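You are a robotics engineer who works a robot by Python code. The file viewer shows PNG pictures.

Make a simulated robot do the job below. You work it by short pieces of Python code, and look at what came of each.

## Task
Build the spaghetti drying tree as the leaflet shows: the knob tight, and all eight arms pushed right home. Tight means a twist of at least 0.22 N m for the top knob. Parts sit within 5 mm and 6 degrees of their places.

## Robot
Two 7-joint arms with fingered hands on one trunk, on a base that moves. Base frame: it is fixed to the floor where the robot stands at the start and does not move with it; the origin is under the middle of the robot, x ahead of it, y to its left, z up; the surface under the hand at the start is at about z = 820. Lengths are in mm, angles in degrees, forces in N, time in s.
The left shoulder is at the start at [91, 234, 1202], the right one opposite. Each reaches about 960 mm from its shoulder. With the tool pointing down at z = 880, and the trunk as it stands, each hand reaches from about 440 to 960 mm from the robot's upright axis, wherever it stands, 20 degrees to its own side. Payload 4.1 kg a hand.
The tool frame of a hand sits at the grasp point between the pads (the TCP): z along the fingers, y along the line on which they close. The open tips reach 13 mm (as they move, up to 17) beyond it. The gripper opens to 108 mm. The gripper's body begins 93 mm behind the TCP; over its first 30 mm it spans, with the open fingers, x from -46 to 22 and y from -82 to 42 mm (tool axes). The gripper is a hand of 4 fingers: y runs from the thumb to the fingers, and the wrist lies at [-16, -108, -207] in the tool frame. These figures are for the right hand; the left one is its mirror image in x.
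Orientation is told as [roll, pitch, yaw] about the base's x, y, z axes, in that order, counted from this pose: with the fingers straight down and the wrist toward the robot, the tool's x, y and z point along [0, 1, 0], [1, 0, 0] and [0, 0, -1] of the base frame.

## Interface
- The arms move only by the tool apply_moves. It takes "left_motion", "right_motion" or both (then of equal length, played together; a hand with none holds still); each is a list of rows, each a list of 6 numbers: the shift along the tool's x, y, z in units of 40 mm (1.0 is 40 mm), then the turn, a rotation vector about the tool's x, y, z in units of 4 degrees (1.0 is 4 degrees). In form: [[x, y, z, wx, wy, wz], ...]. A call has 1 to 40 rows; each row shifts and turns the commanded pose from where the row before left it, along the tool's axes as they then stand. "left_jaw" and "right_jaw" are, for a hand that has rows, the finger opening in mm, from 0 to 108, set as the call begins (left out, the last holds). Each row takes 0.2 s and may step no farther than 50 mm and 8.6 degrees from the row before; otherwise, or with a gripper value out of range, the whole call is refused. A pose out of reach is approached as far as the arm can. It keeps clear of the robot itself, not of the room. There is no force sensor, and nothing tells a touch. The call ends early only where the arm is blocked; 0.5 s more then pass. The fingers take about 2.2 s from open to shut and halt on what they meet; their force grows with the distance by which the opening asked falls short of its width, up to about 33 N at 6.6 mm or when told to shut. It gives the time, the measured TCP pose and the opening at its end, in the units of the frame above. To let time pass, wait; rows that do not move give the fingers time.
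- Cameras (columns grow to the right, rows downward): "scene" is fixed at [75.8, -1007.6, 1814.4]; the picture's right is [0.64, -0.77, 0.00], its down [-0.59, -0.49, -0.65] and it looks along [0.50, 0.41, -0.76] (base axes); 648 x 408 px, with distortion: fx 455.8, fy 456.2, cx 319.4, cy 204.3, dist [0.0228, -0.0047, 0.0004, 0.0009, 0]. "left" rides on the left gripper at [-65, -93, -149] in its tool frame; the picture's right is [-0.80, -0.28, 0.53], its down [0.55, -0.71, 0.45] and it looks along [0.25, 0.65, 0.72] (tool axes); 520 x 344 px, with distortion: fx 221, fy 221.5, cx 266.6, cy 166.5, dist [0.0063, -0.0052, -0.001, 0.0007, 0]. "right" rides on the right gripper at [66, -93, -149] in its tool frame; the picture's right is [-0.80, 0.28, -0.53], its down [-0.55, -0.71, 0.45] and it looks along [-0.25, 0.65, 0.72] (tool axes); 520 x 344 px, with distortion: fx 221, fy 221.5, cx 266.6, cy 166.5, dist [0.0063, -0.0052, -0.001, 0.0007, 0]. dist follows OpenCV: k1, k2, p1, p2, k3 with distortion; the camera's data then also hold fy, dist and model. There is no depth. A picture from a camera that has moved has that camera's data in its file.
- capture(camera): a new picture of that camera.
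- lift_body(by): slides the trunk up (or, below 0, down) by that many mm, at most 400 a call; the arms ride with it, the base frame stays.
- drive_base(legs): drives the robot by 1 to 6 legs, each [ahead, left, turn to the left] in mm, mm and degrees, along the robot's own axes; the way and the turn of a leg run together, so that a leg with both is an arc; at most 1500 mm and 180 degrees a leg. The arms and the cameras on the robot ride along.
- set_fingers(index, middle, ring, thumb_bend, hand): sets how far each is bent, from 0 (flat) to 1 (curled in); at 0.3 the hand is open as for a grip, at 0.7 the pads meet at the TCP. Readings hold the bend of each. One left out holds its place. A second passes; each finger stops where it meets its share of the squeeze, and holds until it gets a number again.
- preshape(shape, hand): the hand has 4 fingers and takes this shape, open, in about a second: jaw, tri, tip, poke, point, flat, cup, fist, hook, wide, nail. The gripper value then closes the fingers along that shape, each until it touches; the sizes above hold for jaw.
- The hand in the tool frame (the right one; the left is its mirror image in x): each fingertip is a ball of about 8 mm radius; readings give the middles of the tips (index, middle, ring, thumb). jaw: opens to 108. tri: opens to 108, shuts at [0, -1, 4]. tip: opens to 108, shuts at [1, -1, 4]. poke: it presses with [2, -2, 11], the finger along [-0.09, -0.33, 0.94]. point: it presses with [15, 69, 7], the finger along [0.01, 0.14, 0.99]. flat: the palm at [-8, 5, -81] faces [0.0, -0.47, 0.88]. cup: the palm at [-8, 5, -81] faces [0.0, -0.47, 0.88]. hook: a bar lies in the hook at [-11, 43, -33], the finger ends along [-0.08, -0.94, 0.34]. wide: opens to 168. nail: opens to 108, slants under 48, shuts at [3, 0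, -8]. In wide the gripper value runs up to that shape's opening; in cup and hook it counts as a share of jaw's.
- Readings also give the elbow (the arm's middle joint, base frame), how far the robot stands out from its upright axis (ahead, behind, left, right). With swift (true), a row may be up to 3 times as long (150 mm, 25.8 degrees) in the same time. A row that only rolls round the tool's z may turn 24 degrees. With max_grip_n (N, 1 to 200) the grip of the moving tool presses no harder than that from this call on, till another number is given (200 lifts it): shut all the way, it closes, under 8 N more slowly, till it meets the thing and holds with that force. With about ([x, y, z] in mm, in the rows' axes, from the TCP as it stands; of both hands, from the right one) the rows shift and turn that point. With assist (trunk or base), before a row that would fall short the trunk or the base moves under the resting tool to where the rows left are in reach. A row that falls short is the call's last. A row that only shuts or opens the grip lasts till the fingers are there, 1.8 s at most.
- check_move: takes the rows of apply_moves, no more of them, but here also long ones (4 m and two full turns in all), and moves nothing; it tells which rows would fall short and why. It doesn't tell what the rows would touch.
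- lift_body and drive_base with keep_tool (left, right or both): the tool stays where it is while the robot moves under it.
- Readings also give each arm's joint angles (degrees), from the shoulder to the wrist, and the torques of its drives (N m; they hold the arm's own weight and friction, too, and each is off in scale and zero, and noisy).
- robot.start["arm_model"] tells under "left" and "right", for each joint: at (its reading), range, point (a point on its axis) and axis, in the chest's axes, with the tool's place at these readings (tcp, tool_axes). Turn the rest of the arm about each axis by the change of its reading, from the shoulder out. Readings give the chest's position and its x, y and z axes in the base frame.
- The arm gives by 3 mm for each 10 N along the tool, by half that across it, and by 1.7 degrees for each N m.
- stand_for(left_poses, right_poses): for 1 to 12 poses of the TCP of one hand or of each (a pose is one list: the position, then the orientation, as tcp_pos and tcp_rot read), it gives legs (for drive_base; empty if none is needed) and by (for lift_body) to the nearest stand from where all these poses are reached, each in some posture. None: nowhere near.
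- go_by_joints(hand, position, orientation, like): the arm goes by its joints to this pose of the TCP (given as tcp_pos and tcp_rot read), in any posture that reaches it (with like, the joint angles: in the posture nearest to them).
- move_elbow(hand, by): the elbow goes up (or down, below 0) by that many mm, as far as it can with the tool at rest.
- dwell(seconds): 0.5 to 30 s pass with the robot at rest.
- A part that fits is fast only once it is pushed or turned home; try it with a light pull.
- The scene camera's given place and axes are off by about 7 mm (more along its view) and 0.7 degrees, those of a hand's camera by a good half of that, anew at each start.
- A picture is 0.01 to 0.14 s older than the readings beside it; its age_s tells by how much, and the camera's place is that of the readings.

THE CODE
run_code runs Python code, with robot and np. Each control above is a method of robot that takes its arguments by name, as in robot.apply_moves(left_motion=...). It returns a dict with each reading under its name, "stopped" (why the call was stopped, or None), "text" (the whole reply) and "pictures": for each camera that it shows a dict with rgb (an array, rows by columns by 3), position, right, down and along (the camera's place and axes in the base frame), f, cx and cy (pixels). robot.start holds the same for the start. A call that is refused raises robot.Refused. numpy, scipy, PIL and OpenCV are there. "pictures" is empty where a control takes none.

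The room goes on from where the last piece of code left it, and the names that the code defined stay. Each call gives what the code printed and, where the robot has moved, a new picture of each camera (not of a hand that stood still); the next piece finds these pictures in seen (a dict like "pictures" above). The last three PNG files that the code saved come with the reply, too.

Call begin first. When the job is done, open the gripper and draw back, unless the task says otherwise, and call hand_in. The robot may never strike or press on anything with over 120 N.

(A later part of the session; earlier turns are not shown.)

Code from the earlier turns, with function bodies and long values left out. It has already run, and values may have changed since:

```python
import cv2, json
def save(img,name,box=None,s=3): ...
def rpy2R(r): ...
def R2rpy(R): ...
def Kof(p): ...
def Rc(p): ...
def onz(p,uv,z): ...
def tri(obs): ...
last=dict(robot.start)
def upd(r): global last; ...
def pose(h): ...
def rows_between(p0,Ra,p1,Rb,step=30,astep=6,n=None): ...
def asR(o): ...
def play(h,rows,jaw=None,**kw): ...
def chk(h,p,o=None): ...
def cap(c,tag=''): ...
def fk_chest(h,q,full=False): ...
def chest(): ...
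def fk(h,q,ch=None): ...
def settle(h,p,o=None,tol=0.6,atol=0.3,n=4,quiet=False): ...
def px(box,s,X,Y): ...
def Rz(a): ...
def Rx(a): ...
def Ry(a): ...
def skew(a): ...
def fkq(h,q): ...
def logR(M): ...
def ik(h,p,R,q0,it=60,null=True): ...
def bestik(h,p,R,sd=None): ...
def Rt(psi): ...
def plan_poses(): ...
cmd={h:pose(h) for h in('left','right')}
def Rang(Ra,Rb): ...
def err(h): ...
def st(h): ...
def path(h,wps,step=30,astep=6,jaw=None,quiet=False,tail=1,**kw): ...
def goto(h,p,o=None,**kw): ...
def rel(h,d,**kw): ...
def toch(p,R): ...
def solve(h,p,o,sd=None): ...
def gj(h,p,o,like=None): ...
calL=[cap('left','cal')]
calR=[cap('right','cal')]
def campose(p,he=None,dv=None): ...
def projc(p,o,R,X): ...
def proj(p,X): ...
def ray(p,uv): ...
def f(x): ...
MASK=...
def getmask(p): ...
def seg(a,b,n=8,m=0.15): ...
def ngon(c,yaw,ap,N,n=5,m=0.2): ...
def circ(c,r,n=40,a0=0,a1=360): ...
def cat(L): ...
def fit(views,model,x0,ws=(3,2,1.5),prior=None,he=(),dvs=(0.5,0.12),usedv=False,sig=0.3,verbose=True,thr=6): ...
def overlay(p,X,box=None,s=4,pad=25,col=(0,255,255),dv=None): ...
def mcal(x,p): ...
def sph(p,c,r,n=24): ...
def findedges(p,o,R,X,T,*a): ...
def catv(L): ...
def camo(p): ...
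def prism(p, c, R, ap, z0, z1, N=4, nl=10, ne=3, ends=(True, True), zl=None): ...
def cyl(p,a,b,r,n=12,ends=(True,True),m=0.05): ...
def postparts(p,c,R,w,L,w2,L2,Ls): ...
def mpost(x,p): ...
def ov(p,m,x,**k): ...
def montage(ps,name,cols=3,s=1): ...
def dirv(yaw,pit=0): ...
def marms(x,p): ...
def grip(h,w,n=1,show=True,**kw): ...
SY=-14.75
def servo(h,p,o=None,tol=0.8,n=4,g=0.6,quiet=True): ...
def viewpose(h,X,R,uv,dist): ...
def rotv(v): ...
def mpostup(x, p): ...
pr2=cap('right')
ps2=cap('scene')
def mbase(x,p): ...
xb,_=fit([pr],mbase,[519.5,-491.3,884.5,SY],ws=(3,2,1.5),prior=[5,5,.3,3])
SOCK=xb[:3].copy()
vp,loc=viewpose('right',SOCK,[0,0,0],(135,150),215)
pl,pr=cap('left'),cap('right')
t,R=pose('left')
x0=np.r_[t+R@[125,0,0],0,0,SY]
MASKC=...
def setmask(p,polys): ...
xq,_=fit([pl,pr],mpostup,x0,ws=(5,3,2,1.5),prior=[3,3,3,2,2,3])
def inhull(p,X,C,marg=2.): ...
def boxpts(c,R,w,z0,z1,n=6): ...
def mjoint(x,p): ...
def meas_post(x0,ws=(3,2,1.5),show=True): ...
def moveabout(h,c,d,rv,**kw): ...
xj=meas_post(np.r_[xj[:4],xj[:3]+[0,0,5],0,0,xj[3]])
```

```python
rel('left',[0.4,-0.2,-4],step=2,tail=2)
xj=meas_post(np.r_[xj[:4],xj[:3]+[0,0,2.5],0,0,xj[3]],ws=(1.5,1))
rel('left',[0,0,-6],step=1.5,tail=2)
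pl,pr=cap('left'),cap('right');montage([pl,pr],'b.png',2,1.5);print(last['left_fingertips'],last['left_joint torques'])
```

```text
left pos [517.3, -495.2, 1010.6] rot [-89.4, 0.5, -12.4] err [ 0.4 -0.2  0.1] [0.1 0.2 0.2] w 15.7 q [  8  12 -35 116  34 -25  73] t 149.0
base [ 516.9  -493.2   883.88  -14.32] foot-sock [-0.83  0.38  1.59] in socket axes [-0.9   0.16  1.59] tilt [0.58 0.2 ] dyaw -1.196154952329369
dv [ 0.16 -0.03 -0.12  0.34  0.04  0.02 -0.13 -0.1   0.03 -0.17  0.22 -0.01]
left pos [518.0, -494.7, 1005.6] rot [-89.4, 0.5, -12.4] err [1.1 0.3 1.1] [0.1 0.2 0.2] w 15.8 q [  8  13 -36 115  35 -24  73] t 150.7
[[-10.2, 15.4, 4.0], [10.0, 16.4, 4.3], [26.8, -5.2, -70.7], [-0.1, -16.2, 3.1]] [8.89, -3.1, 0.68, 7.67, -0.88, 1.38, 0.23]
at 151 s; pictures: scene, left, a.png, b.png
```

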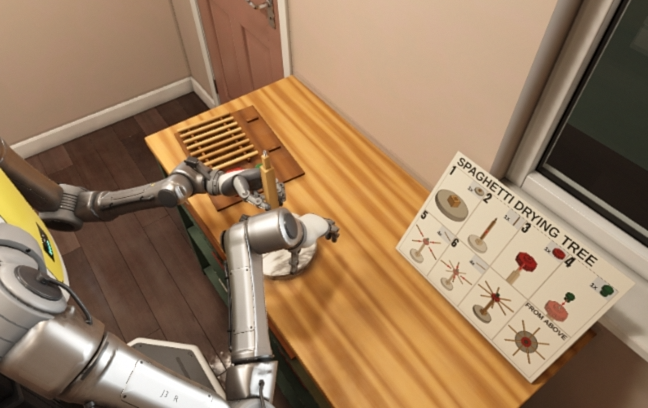

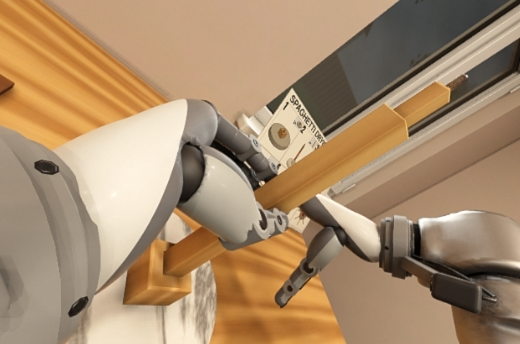

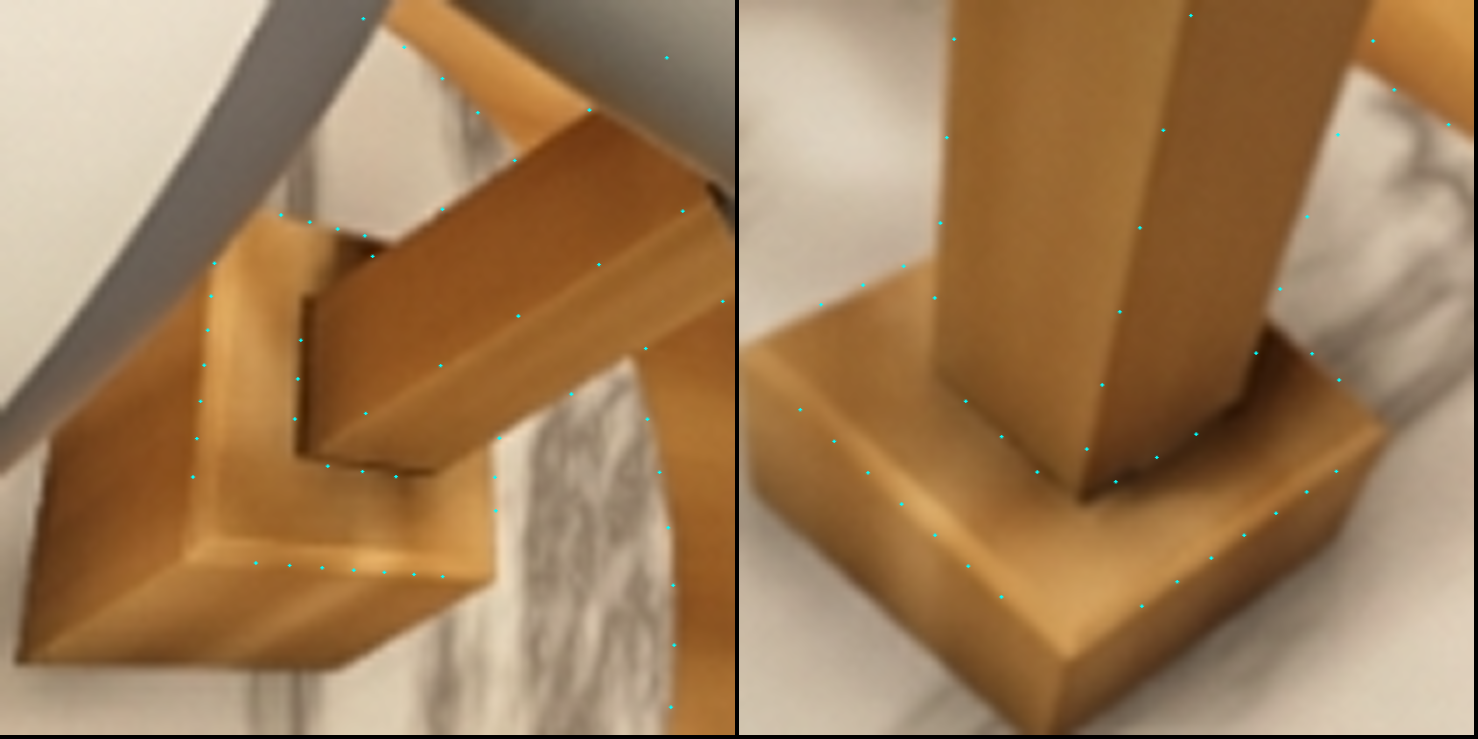

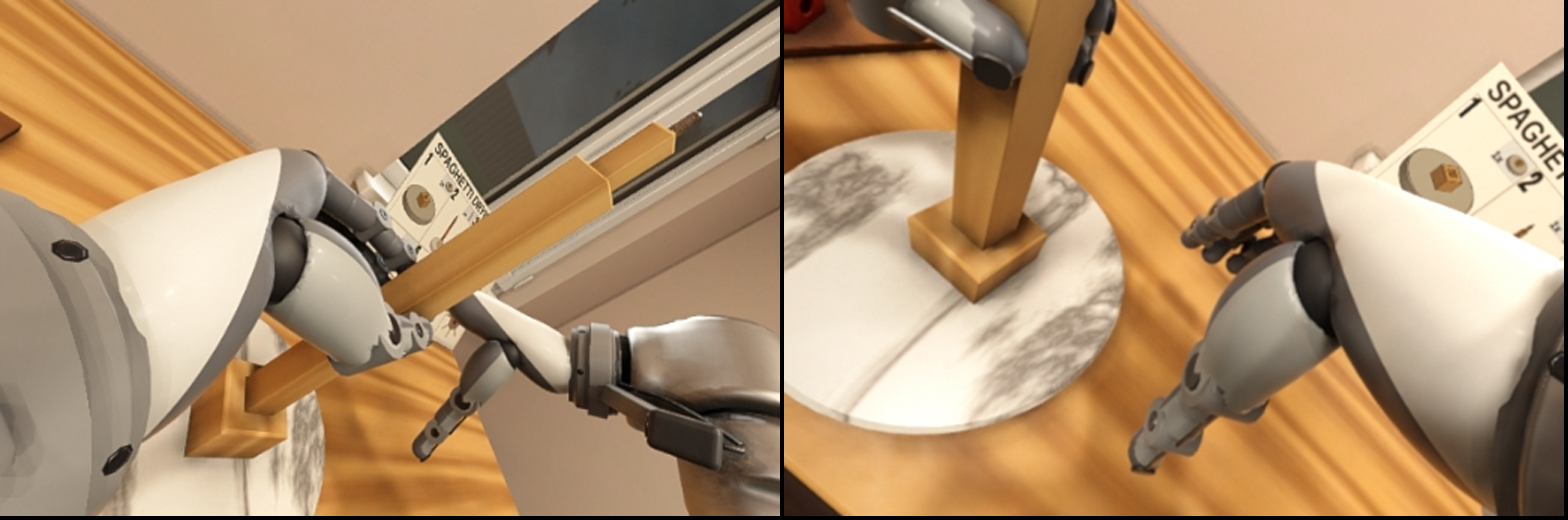

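```python
def track(a,b,uv,r=10,s=12):
    u,v=int(uv[0]),int(uv[1]);T=a['rgb'][v-r:v+r+1,u-r:u+r+1];y0=max(0,v-r-s);x0=max(0,u-r-s);I=b['rgb'][y0:v+r+s+1,x0:u+r+s+1]
    m=cv2.matchTemplate(I,T,cv2.TM_CCOEFF_NORMED);j,i=np.unravel_index(m.argmax(),m.shape);dx=dy=0
    if 0<i<m.shape[1]-1: dx=.5*(m[j,i-1]-m[j,i+1])/(m[j,i-1]-2*m[j,i]+m[j,i+1])
    if 0<j<m.shape[0]-1: dy=.5*(m[j-1,i]-m[j+1,i])/(m[j-1,i]-2*m[j,i]+m[j+1,i])
    return np.array([x0+i+dx+r-u,y0+j+dy+r-v,m.max()])
pref=pl
for k in range(8):
    rel('left',[0,0,-5],step=1.7,tail=2);p=cap('left');s=track(pref,p,(403,122),8)
    print('   slip px',s,last['left_joint torques'])
    if err('left')[0][2]>3 or np.linalg.norm(s[:2])>2.5: break
```

```text
left pos [517.0, -494.3, 999.7] rot [-89.4, 0.5, -12.4] err [0.1 0.7 0.2] [0.1 0.2 0.2] w 15.8 q [  8  13 -36 114  35 -24  72] t 152.2
   slip px [-0.08 -0.03  0.99] [8.99, -3.43, 0.5, 8.22, -0.82, 1.46, 0.22]
left pos [519.4, -494.5, 994.5] rot [-89.4, 0.6, -12.4] err [2.5 0.5 0. ] [0.1 0.3 0.2] w 16.4 q [  8  13 -36 114  36 -23  72] t 153.7
   slip px [ 0.94 -0.16  0.98] [9.17, -3.59, 0.78, 8.19, -0.8, 1.28, 0.23]
left pos [516.8, -495.0, 990.2] rot [-89.4, 0.6, -12.4] err [-0.1 -0.   0.7] [0.1 0.3 0.2] w 16.4 q [  8  13 -37 113  36 -22  71] t 155.2
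   slip px [1.13 0.16 0.94] [9.52, -2.84, 0.99, 7.95, -0.87, 1.29, 0.16]
left pos [517.1, -493.5, 984.7] rot [-89.4, 0.6, -12.4] err [0.2 1.5 0.2] [0.1 0.3 0.2] w 16.4 q [  8  14 -37 112  37 -21  71] t 156.7
   slip px [1.13 0.14 0.94] [9.21, -2.91, 1.09, 7.87, -0.85, 1.32, 0.27]
left pos [518.4, -494.2, 978.4] rot [-89.4, 0.6, -12.4] err [ 1.5  0.8 -1.1] [0.1 0.3 0.2] w 16.0 q [  8  14 -37 112  37 -20  70] t 158.2
   slip px [1.2  0.17 0.91] [9.01, -3.05, 0.91, 8.17, -0.82, 1.26, 0.24]
left pos [517.7, -494.5, 975.8] rot [-89.4, 0.6, -12.4] err [0.8 0.5 1.3] [0.1 0.3 0.2] w 16.0 q [  8  14 -38 111  38 -19  70] t 159.7
   slip px [1.11 0.05 0.97] [8.38, -1.98, 0.77, 7.12, -0.96, 1.06, 0.18]
left pos [517.9, -495.3, 973.4] rot [-89.8, 0.4, -12.2] err [ 1.  -0.3  3.9] [-0.3  0.1  0.4] w 16.0 q [  8  14 -38 111  38 -18  70] t 161.2
   slip px [ 1.78 -0.55  0.91] [3.28, 0.92, -0.49, 0.84, -0.96, -1.49, -0.35]
at 161 s; pictures: scene, left
```

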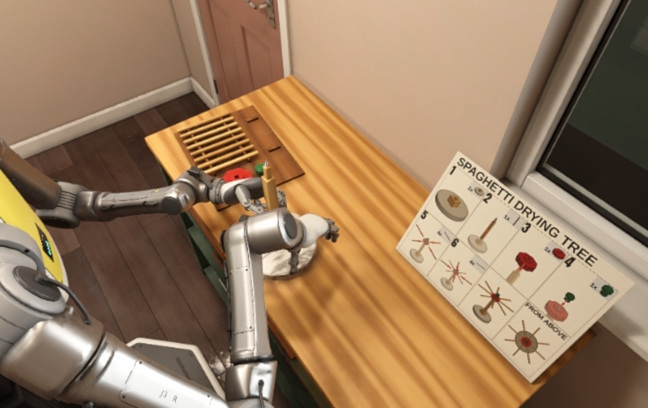

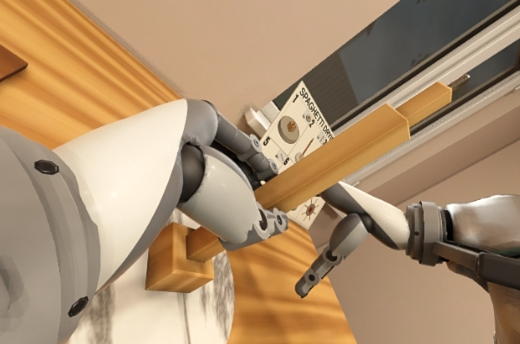

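```python
def tq(h,n=1):
    T=[last[h+'_joint torques']]
    for i in range(n-1):
        upd(robot.capture(camera=h));T.append(last[h+'_joint torques'])
    return np.mean(T,0)
SIGT=np.array([.3,.3,.2,.2,.05,.06,.04])
def force(h,t0,t1=None,pt=None,full=False):
    t1=tq(h) if t1 is None else t1
    p,R,pts,axs=fk(h,last[h+'_joint angles']);pt=p if pt is None else pt-pose(h)[0]+p
    J=np.cross(axs,(pt-pts)/1000)
    if full: J=np.c_[J,axs]
    return np.linalg.lstsq(J/SIGT[:,None],(t1-t0)/SIGT,rcond=None)[0]   # force that the hand exerts
t0=np.array([9.1,-3.0,1.0,8.0,-.83,1.28,.24])
print(force('left',t0),force('left',t0,full=True))
for k in range(4):
    rel('left',[0,0,-2.5],step=1.25,tail=2);p=cap('left');s=track(pref,p,(403,122),8);F=force('left',t0)
    print('   slip px',s,F,'socket px',track(pl if k==0 else pk,p,(183,285),8));pk=p
    if F[2]<-32 or np.linalg.norm(s[:2])>6: break
```

```text
[  1.17  -0.05 -13.24] [  1.45   0.22 -13.42  -0.08  -0.13  -0.26]
left pos [518.2, -495.1, 972.9] rot [-89.9, 0.4, -12.2] err [ 1.3 -0.1  5.9] [-0.4  0.2  0.4] w 15.9 q [  8  14 -38 110  38 -18  70] t 162.5
   slip px [ 1.99 -1.05  0.97] [ -1.82   4.27 -17.32] socket px [ 5.9  12.    0.64]
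left pos [518.0, -494.8, 972.7] rot [-90.3, 0.1, -12.2] err [1.1 0.2 8.2] [-0.9 -0.   0.4] w 15.0 q [  8  14 -38 110  39 -17  69] t 163.8
   slip px [ 1.43 -1.58  0.86] [ -0.92   1.27 -21.84] socket px [-0.21  0.01  0.99]
left pos [516.9, -494.5, 972.5] rot [-90.3, 0.1, -12.2] err [-0.   0.5 10.5] [-0.9 -0.   0.4] w 15.2 q [  8  15 -38 110  39 -17  69] t 165.1
   slip px [ 3.5  -2.9   0.86] [ -1.66   1.72 -23.79] socket px [ 1.25 -0.7   0.97]
left pos [517.3, -494.2, 968.6] rot [-89.9, 0.0, -12.1] err [0.4 0.8 9.1] [-0.5 -0.2  0.5] w 15.1 q [  8  15 -38 110  39 -17  69] t 166.4
   slip px [ 9.08 -7.21  0.9 ] [ -0.4    0.83 -19.41] socket px [ 3.59 -2.11  0.98]
at 166 s; pictures: scene, left
```

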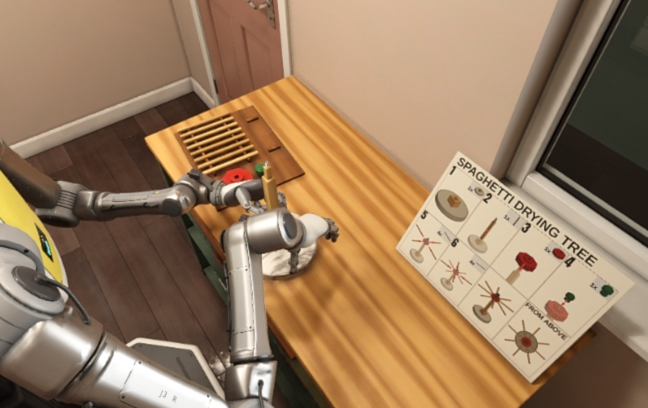

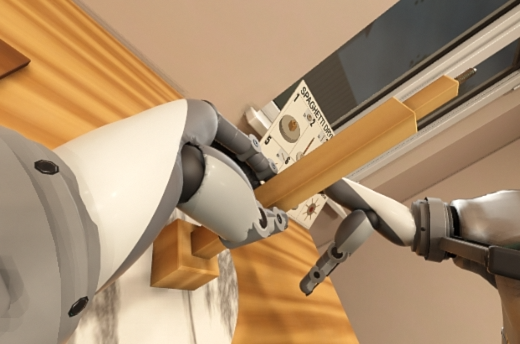

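```python
goto('left',cmd['left'][0]+[0,0,8.5],step=3,tail=2);print(force('left',t0))
def mjoint2(x,p):  # base xyz yaw, depth, tilts
    return mjoint(np.r_[x[:4],x[0],x[1],x[2]-x[4],x[5],x[6],x[3]+x[7]],p)
def meas_depth(x0):
    pl,pr=cap('left'),cap('right');setmask(pl,[MASKC['left']]);setmask(pr,[MASK['right'],[(60,0),(230,0),(230,125),(60,105)]])
    x,sd=fit([pl,pr],mjoint2,x0,ws=(3,2,1.5),prior=[3,3,.7,1,4,1,1,1],usedv=True,dvs=(0.7,0.2),verbose=False);print(x[:8],sd[:8])
    pl['dv']=x[8:14];pr['dv']=x[14:20];montage([ov(pl,mjoint2,x[:8],s=2.5,box=(120,50,520,344)),ov(pr,mjoint2,x[:8],s=2.5,box=(0,0,240,300))],'a.png',2);return x[:8]
xd=meas_depth(np.r_[xj[:4],35,0,0,0])
for k in range(2):
    rel('left',[0,0,2],step=1,tail=2);print(force('left',t0))
xd=meas_depth(xd)
```

```text
left pos [517.3, -494.1, 969.3] rot [-89.4, 0.3, -12.2] err [0.4 0.9 1.3] [ 0.  -0.   0.4] w 15.0 q [  8  15 -38 110  38 -18  69] t 167.9
[-2.07  2.69 -2.1 ]
[ 518.   -493.73  884.41  -14.15   36.25    0.18   -0.04   -2.1 ] [0.54 0.53 0.44 0.33 0.62 0.1  0.11 0.39]
left pos [517.3, -494.5, 971.6] rot [-89.4, 0.3, -12.2] err [0.4 0.5 1.6] [ 0.  -0.   0.4] w 15.0 q [  8  14 -38 110  38 -18  69] t 169.2
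[-1.21  1.61  0.48]
left pos [518.0, -494.5, 971.6] rot [-89.4, 0.3, -12.2] err [ 1.1  0.5 -0.4] [ 0.  -0.   0.4] w 15.0 q [  8  14 -38 111  38 -19  70] t 170.5
[-0.44  0.34 -0.14]
[ 518.77 -493.94  884.94  -14.24   38.23    0.43   -0.82   -1.65] [0.55 0.54 0.45 0.34 0.76 0.11 0.11 0.43]
at 170 s; pictures: scene, left, a.png
```

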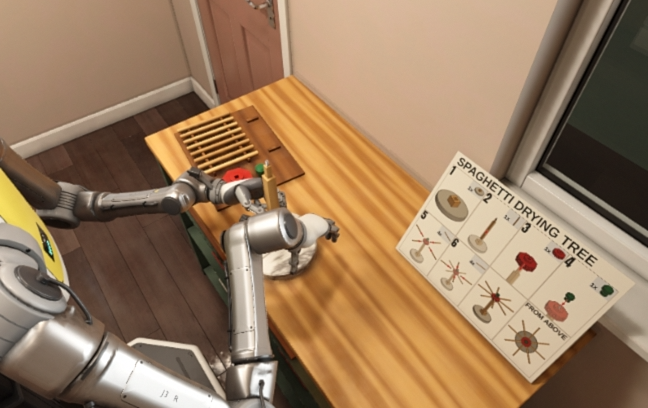

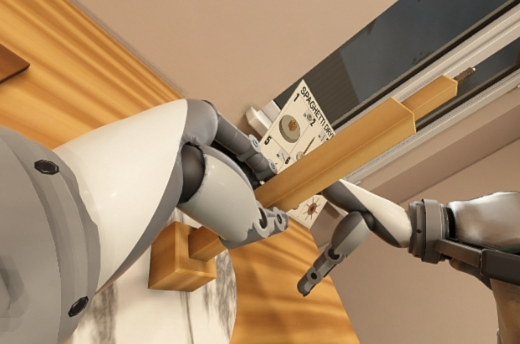

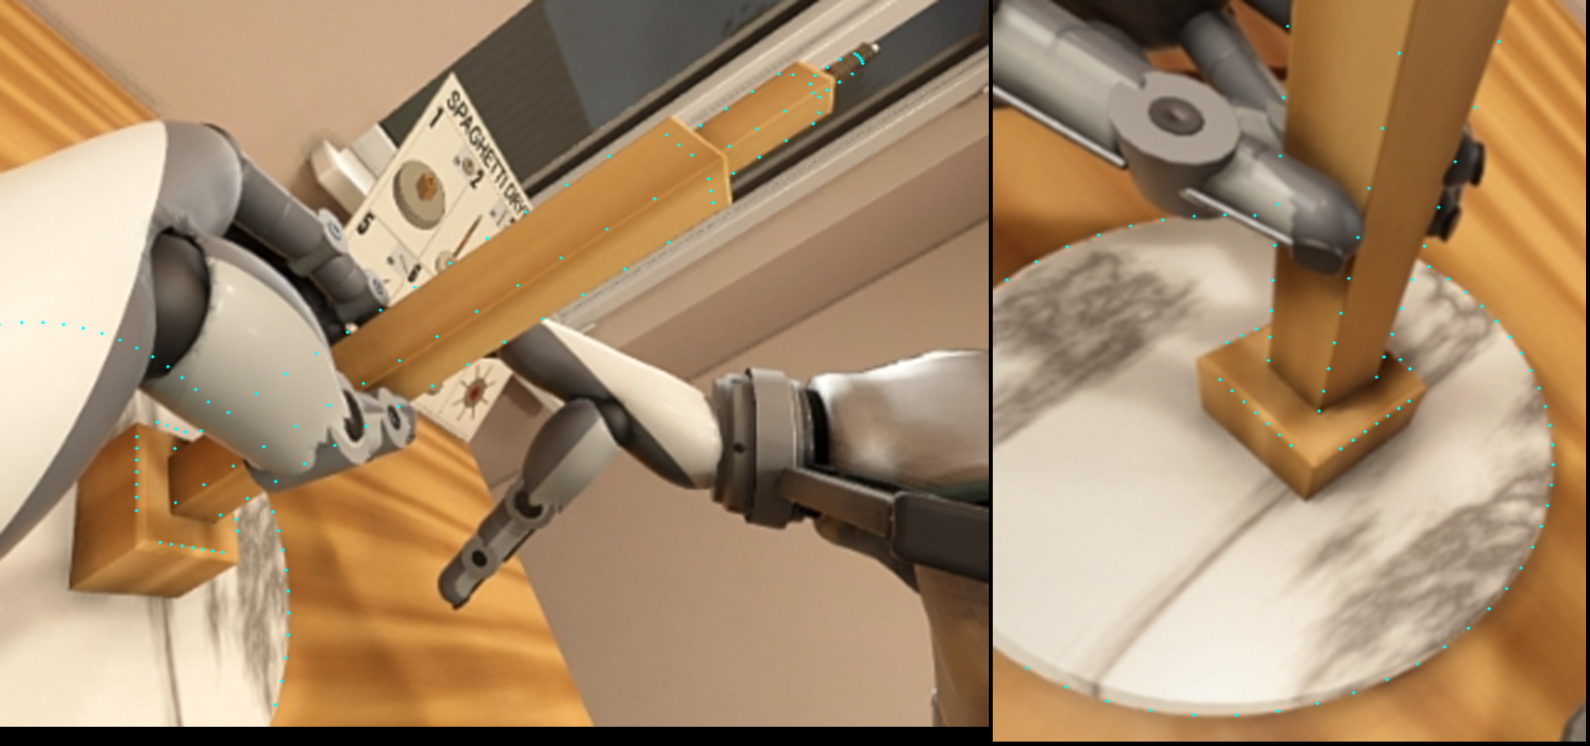

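```python
ims=[]
for p in(calL[1],calR[1],calR[3]):
    c=proj(p,[545.48,-546.45,880])[0].astype(int);b=(c[0]-22,c[1]-22,c[0]+22,c[1]+22)
    im=overlay(p,cat(ngon([545.48,-546.45,884.55-38.3],-14.75,11.15,4,4,0))[0],box=b,s=12)
    q=dict(p);q['rgb']=im
    for u in proj(p,cat(ngon([545.48,-546.45,884.55-34],-14.75,11.15,4,4,0))[0]):
        w=((u-b[:2]+.5)*12-.5).astype(int);cv2.circle(im,(int(w[0]),int(w[1])),1,(255,0,0),-1)
    ims.append((255*(im/255.)**0.6).astype(np.uint8))
xd=meas_depth(np.r_[xd[:4],34.3,0,0,0])
montage(ims,'b.png',3)
```

```text
[ 518.83 -493.98  885.16  -14.33   34.68    0.17   -0.11   -0.86] [0.55 0.54 0.45 0.32 0.68 0.1  0.11 0.47]
at 170 s; pictures: a.png, b.png
```

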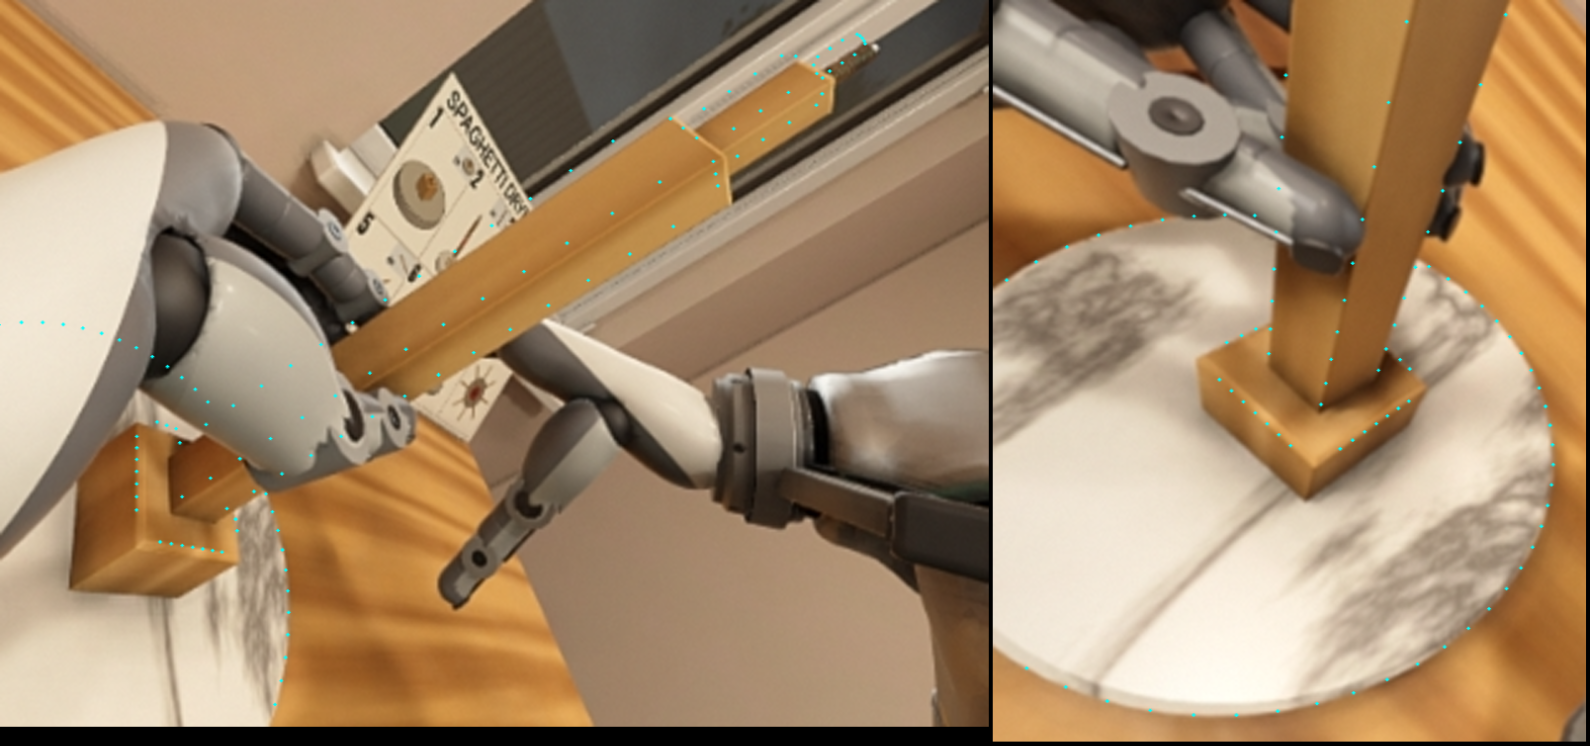

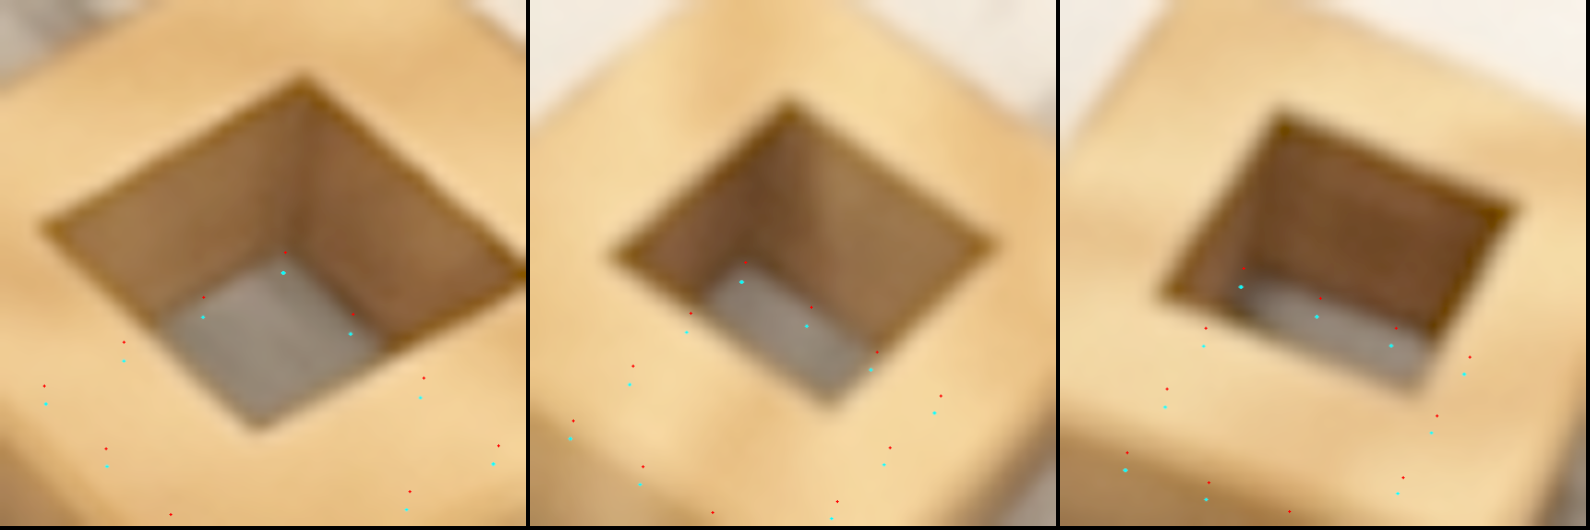

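```python
pa=cap('left');pb=cap('right')
for k in range(3):
    rel('left',[0,0,1.5],step=1,tail=2);p=cap('left');q=cap('right')
    print(force('left',t0),'post in hand',track(pa,p,(412,115),8),'socket',track(pa,p,(178,288),8),'R: socket',track(pb,q,(127,195),8))
```

```text
left pos [517.2, -495.2, 973.7] rot [-89.4, 0.3, -12.2] err [ 0.3 -0.2  0.2] [ 0.  -0.   0.4] w 15.0 q [  8  14 -38 111  38 -19  70] t 171.8
[-0.58  1.4   0.04] post in hand [-0.03  0.02  1.  ] socket [-1.05  1.07  0.99] R: socket [0.05 0.08 1.  ]
left pos [517.4, -493.7, 975.3] rot [-89.4, 0.3, -12.2] err [0.5 1.3 0.3] [ 0.  -0.   0.4] w 15.1 q [  8  14 -38 111  38 -19  70] t 173.1
[-1.2   1.78  0.29] post in hand [-0.07 -0.14  0.99] socket [-1.96  1.51  0.98] R: socket [0.04 0.07 1.  ]
left pos [516.8, -492.9, 977.9] rot [-89.4, 0.3, -12.2] err [-0.1  2.1  1.4] [ 0.  -0.   0.4] w 15.1 q [  8  14 -37 111  37 -20  70] t 174.4
[-0.7   1.79 -0.1 ] post in hand [-0.01 -0.2   0.98] socket [-3.13  2.01  0.99] R: socket [0.   0.06 1.  ]
at 174 s; pictures: scene, left
```

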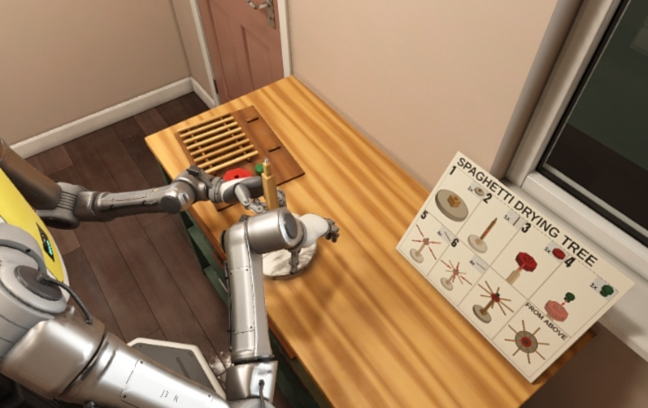

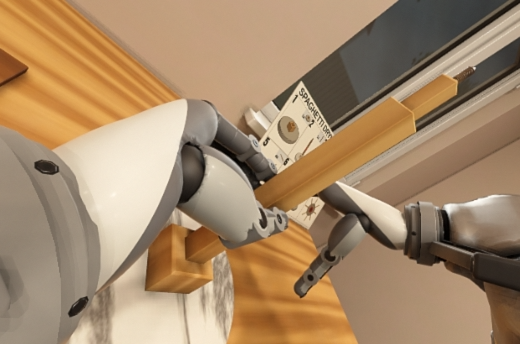

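```python
grip('left',0,3,max_grip_n=200)
rel('left',[0,0,-8],step=2,tail=1);print(force('left',t0))
pa=cap('left')
for k in range(7):
    rel('left',[0,0,-2],step=1,tail=2,quiet=True);p=cap('left');F=force('left',t0);s=track(pa,p,(412,115),8)
    print(last['left_tcp_pos'],F,'post in hand',s,'socket',track(pa,p,(183,286),8),last['left_grip_width'])
    if F[2]<-34 or np.linalg.norm(s[:2])>6: break
zc=pose('left')[0][2]
goto('left',np.r_[cmd['left'][0][:2],zc+0.5],step=3,tail=2);pa=cap('left');print(force('left',t0))
for k in range(3):
    rel('left',[0,0,1.5],step=1,tail=2,quiet=True);p=cap('left')
    print(last['left_tcp_pos'],force('left',t0),'post in hand',track(pa,p,(415,113),8),'socket',track(pa,p,(183,286),8))
```

```text
left w 13.9 tips [[-9.3, 16.0, 5.1], [7.1, 16.1, 3.7], [26.8, -5.2, -70.7], [0.0, -15.2, 2.7]] bend [0.64, 0.64, 1.0, 0.64]
left pos [516.7, -494.5, 968.3] rot [-89.4, 0.3, -12.2] err [-0.2  0.5 -0.2] [ 0.  -0.   0.4] w 13.6 q [  8  14 -38 110  38 -18  69] t 177.0
[ 0.83 -0.6  -1.87]
[517.5, -494.2, 967.8] [ 1.3   2.74 -4.9 ] post in hand [2.1  0.13 0.94] socket [ 0.23 -0.92  0.99] 13.1
[517.4, -494.1, 967.6] [ 0.97  1.09 -8.09] post in hand [2.87 0.25 0.93] socket [ 0.15 -1.58  0.97] 13.1
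[517.0, -494.2, 967.5] [ -0.94   3.04 -11.19] post in hand [ 2.1  -0.27  0.95] socket [ 0.04 -1.09  0.99] 13.3
[517.3, -494.1, 967.0] [ -0.11   2.84 -15.21] post in hand [ 2.67 -1.23  0.94] socket [ 0.72 -1.24  0.98] 13.7
[517.5, -494.2, 966.8] [  0.61   0.89 -18.55] post in hand [ 2.76 -1.35  0.95] socket [ 0.46 -0.92  0.99] 14.2
[517.2, -494.0, 966.6] [ -1.67   3.14 -23.2 ] post in hand [ 2.85 -1.73  0.97] socket [ 0.66 -0.91  0.99] 14.2
[517.3, -494.4, 965.2] [  0.1    2.48 -27.  ] post in hand [ 3.72 -2.6   0.94] socket [ 0.89 -0.83  0.99] 14.1
left pos [516.9, -494.2, 967.5] rot [-89.5, 0.3, -12.3] err [-0.   0.8  1.8] [-0.1 -0.   0.3] w 14.2 q [  8  15 -38 110  38 -18  69] t 187.8
[-1.29  1.5  -3.59]
[517.0, -494.3, 967.6] [-0.41  1.29 -0.95] post in hand [-0.33  0.01  0.96] socket [-0.23  0.18  0.99]
[518.9, -494.9, 968.0] [-0.39 -0.68  0.17] post in hand [-1.25 -0.44  0.93] socket [-1.85  1.43  0.98]
[517.3, -493.6, 971.4] [ 0.11  0.68 -0.24] post in hand [-1.1  -0.58  0.96] socket [-2.97  2.14  0.99]
at 192 s; pictures: scene, left
```

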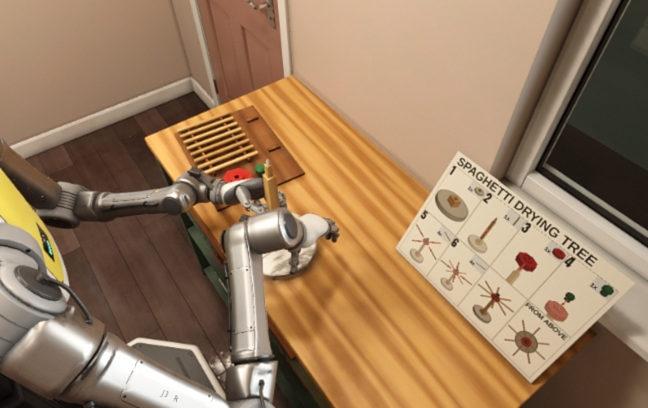

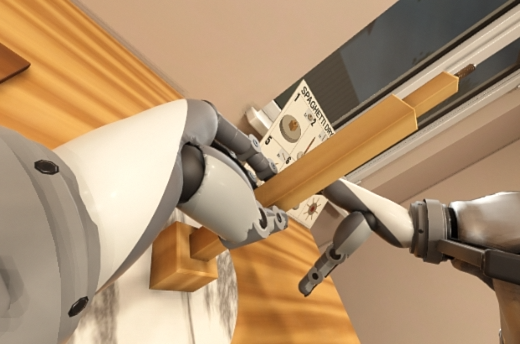

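```python
rel('left',[0,0,-4.5],step=1.5,tail=2);print(force('left',t0))
vp,loc=viewpose('right',[534,-520,884.5],[0,0,0],(135,150),225);goto('right',vp,tail=1)
for k in range(3):
    rel('left',[5.5,-9,0],step=2,tail=2);print(force('left',t0))
    pr=cap('right')
    if k==0: montage([pr,cap('left')],'a.png',2,1.5)
    if np.linalg.norm(force('left',t0))>18: break
```

```text
left pos [517.2, -494.7, 967.1] rot [-89.5, 0.2, -12.2] err [0.3 0.3 1.4] [-0.1 -0.1  0.4] w 14.2 q [  8  15 -38 110  39 -18  69] t 193.2
[-0.04  1.63 -4.09]
right pos [519.5, -634.5, 931.2] rot [0.1, 0.1, -0.2] err [-0.5  0.1  1.1] [ 0.1  0.1 -0.2] w 107.7 q [ 24  42 -36 123  26 -81  42] t 194.3
left pos [519.8, -498.5, 965.9] rot [-89.5, 0.7, -12.5] err [-2.6  5.5  0.2] [0.  0.4 0.1] w 14.2 q [  9  14 -38 109  39 -18  69] t 196.4
[ 9.41 -9.72 -5.25]
left pos [524.4, -508.5, 967.1] rot [-89.6, 0.3, -12.5] err [-3.5  4.5  1.4] [-0.2  0.   0.1] w 13.5 q [ 10  13 -38 107  39 -18  69] t 198.5
[ 14.85 -11.94  -5.79]
at 198 s; pictures: scene, right, left, a.png
```

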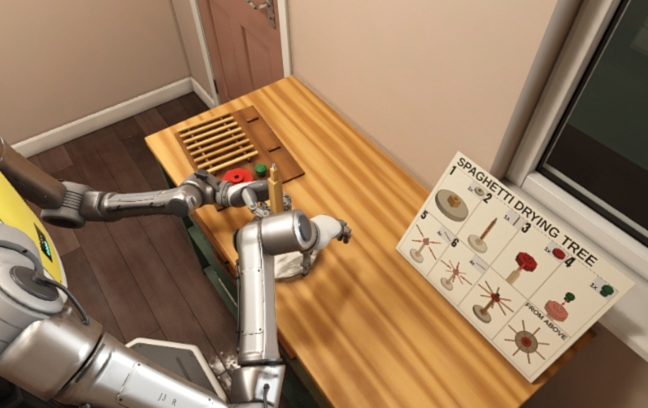

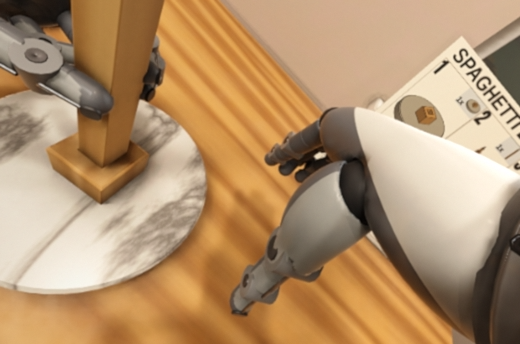

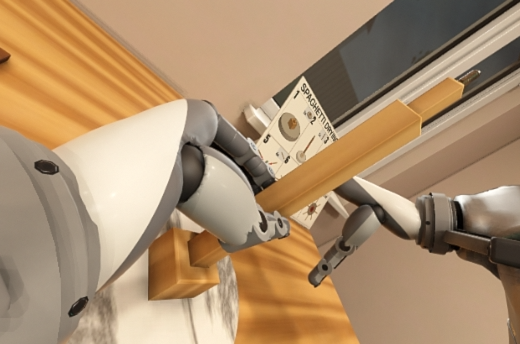

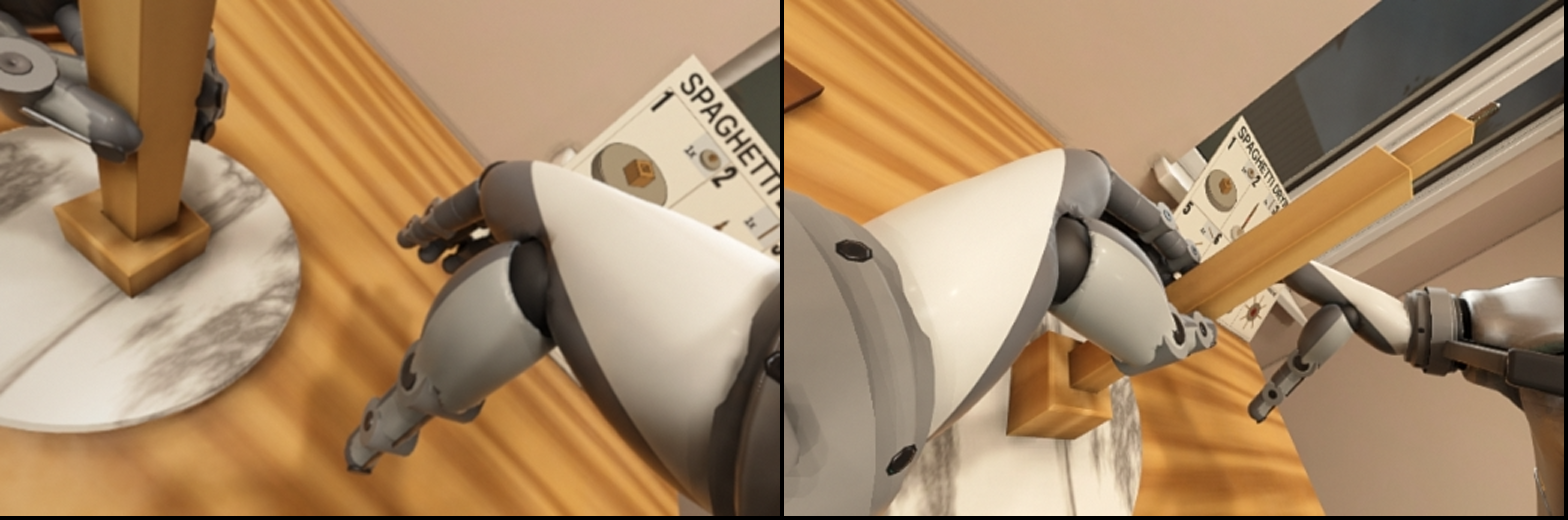

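```python
for k in range(2):
    rel('left',[-4.5,7.5,0],step=2,tail=2);print(force('left',t0))
grip('left',60,4)
pl,pr=cap('left'),cap('right');montage([pl,pr],'a.png',2,1.5)
```

```text
left pos [522.1, -504.8, 966.9] rot [-89.5, 0.3, -12.1] err [-1.3  0.7  1.2] [-0.1 -0.   0.5] w 13.3 q [  9  13 -38 108  38 -18  69] t 200.4
[ 3.67  0.59 -6.19]
left pos [517.8, -500.6, 965.4] rot [-89.3, 0.6, -12.1] err [-1.1 -2.6 -0.3] [0.2 0.2 0.5] w 11.5 q [  8  14 -38 109  38 -18  69] t 202.3
[ 0.27 12.69 -1.18]
left w 57.6 tips [[-8.9, 36.9, 4.0], [8.8, 38.1, 4.6], [27.0, -6.7, -60.5], [4.1, -37.3, 3.4]] bend [0.48, 0.48, 0.95, 0.49]
at 205 s; pictures: scene, left, a.png
```

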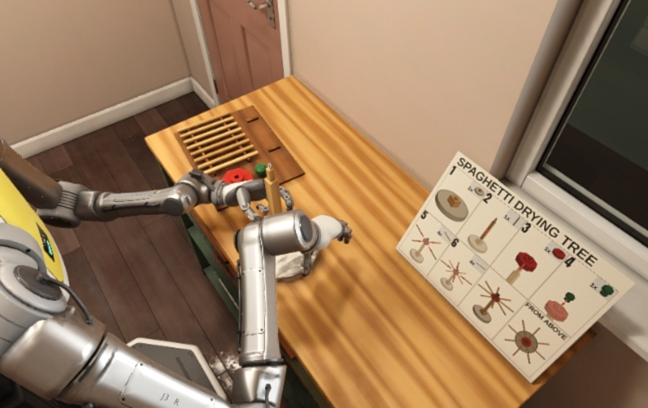

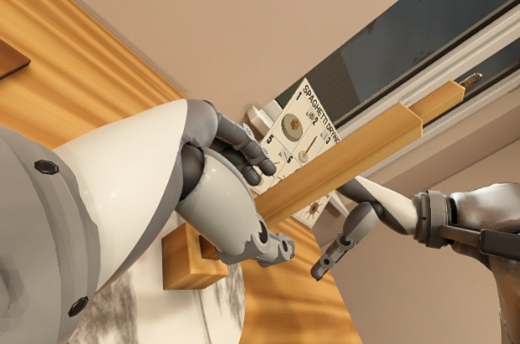

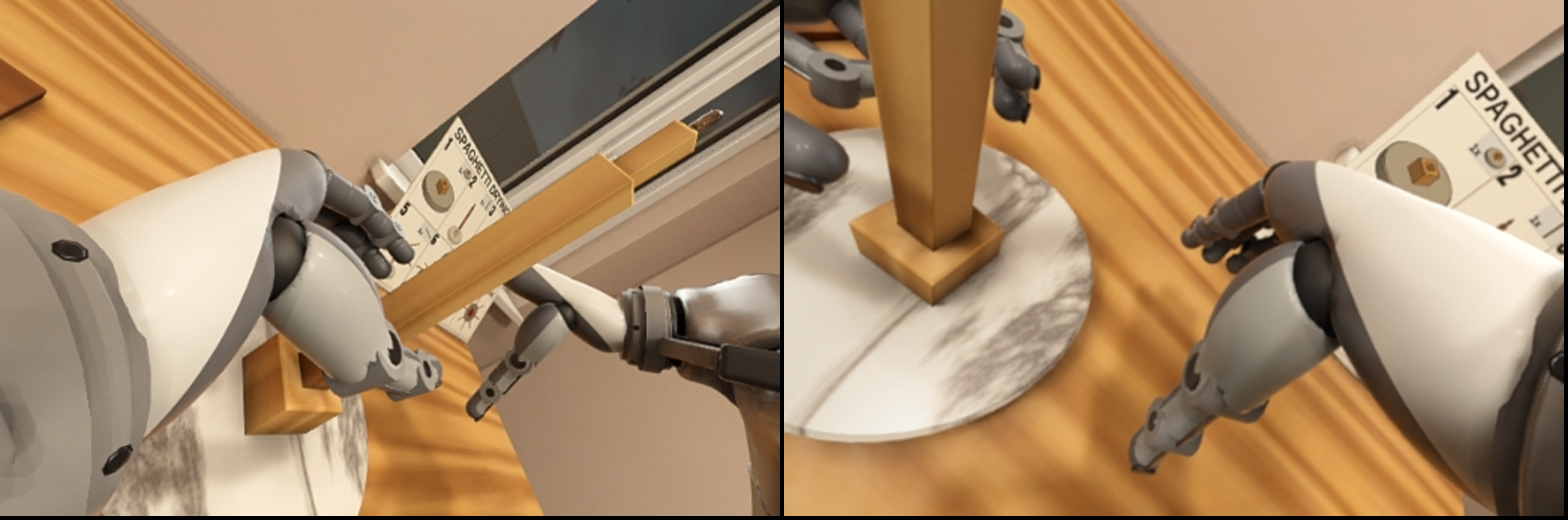

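```python
rel('left',Rz(SY)@[0,70,15],step=15,tail=2)
def mbase(x,p):
    c=np.array([x[0],x[1],x[2]]);return catv(ngon(c,x[3],11.15,4)+ngon(c,x[3],23.8,4,7)+[circ(c-[0,0,38.3],99.8,60)])
pl,pr=cap('left'),cap('right');print(onz(pr,(100,166),884.5))
x,sd=fit([pl,pr],mjoint2,[519,-503,884.5,-14.3,34.5,0,0,0],ws=(6,4,3,2,1.5),prior=[8,8,.7,2,1,1,1,1],usedv=True,dvs=(0.7,0.2),verbose=False);print(x[:8],sd[:8])
pl['dv']=x[8:14];pr['dv']=x[14:20];montage([ov(pl,mjoint2,x[:8],s=2.5,box=(120,50,520,344)),ov(pr,mjoint2,x[:8],s=2.5,box=(0,0,240,300))],'a.png',2);xd=x[:8]
```

```text
left pos [536.9, -429.3, 980.1] rot [-89.5, 0.4, -12.3] err [ 0.2  1.  -0.6] [-0.   0.1  0.3] w 57.8 q [  8  26 -37 115  46 -15  70] t 206.4
[ 505.77 -509.97  884.5 ]
[ 516.45 -502.74  883.99   -9.57   35.64    0.07    0.09   -0.35] [0.57 0.52 0.45 0.34 0.47 0.09 0.09 0.36]
at 206 s; pictures: scene, left, a.png
```

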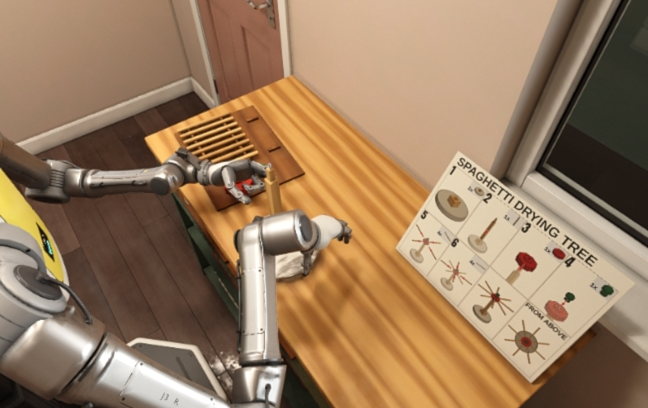

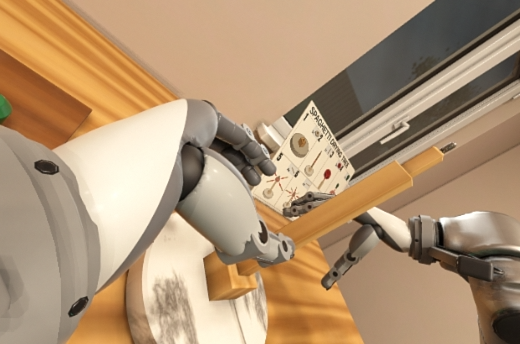

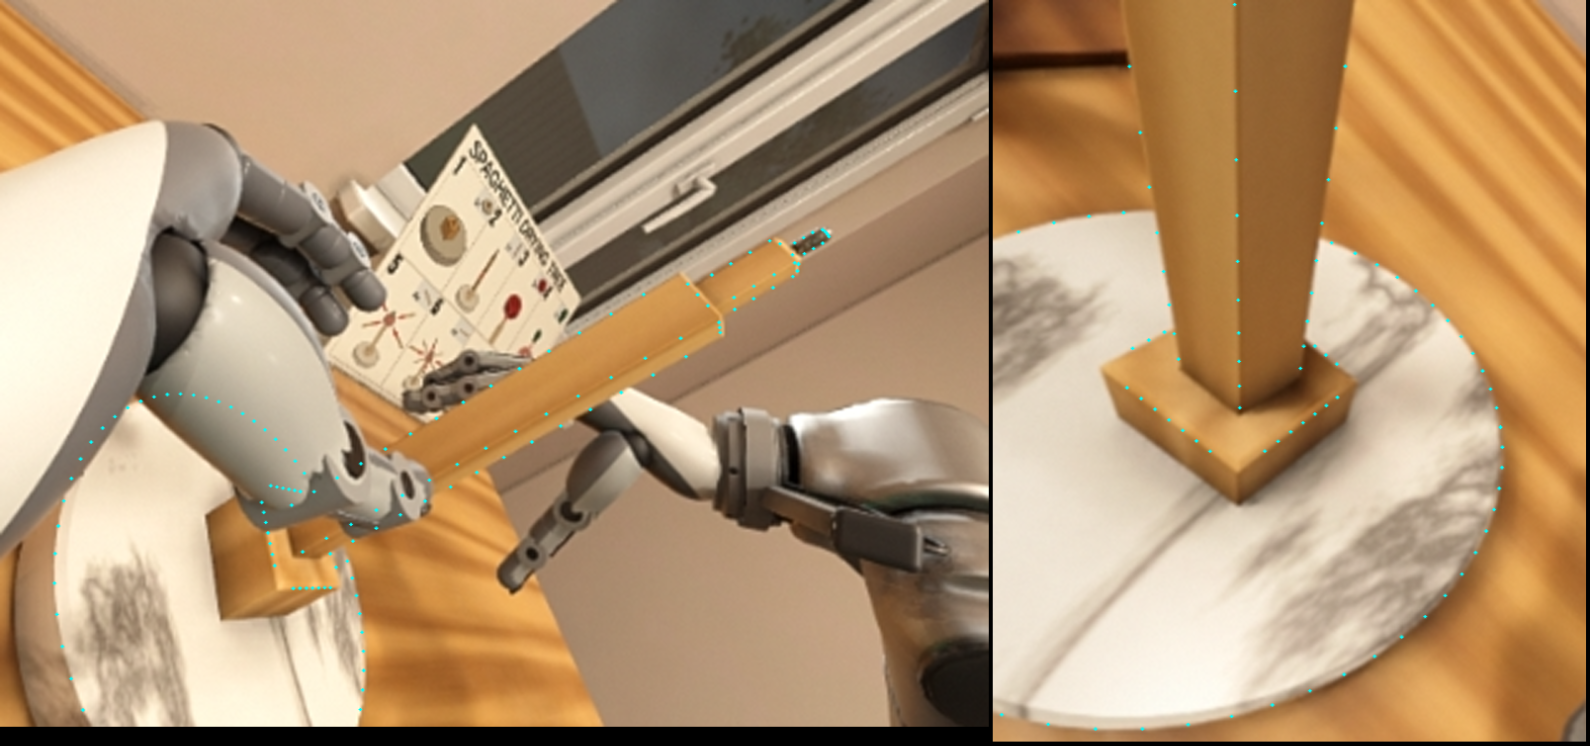

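```python
def mbot(x,p):
    X,T=circ([xd[0],xd[1],x[0]],100,120);o=camo(p);n=X-[xd[0],xd[1],x[0]];n[:,2]=0
    return X,T,((o-X)*n).sum(1)/100/np.linalg.norm(o-X,axis=1)>0.15
fit([pl],mbot,[826],ws=(4,2))
rel('left',Rz(SY)@[0,40,60],step=20)
dpush=dirv(-47);C=np.r_[xd[:2],0]
grip('left',0,1,max_grip_n=20)
P0=C-dpush*130+[0,0,930]
print(solve('left',P0,[0,0,-47]),chk('left',P0,[0,0,-47])['text'])
path('left',[(P0+[10,30,70],[0,0,-47]),(P0,None)],step=20,astep=5)
goto('right',[520,-690,960],[0,0,0])
```

```text
x [823.02] 
sd [0.15] 
n [8] med px [0.12]
left pos [548.0, -390.8, 1039.5] rot [-89.4, 0.4, -12.2] err [ 1.1  0.8 -1.2] [0.1 0.1 0.4] w 57.8 q [  8  30 -31 123  47 -22  76] t 207.6
left w 0.1 tips [[-10.1, 4.1, 3.4], [9.8, 3.3, 3.3], [27.0, -6.7, -60.5], [-0.6, -7.2, 2.3]] bend [0.7, 0.71, 0.95, 0.7]
(np.float64(11.873114095839952), array([ 22.97,  17.44, -55.74, 132.13,   8.17, -96.85,  38.6 ]), array([[ 109.84, -145.1 , 1284.25],
       [ 135.86,  -76.29, 1285.82],
       [ 187.06,  -56.51, 1184.92],
       [ 315.92,  -40.54,  948.31],
       [ 324.2 , -143.67,  986.35],
       [ 365.79, -317.51, 1137.09],
       [ 388.42, -341.69, 1093.08]])) every row is in reach
left fingertips at the last pose, as now bent (base frame): [[422.0, -416.0, 926.0], [436.0, -402.0, 926.0], [441.0, -383.0, 990.0], [421.0, -402.0, 927.0]]
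left pos [427.0, -408.6, 930.2] rot [0.1, 0.2, -46.9] err [-0.8 -0.9  0.2] [0.2 0.1 0.1] w 0.1 q [ 42  32 -74 135  15 -88  65] t 215.6
right pos [521.9, -689.9, 959.4] rot [0.1, 0.1, -0.1] err [ 1.9  0.1 -0.6] [ 0.1  0.1 -0.1] w 107.7 q [ 24  48 -30 122  35 -79  38] t 216.9
at 217 s; pictures: scene, right, left
```

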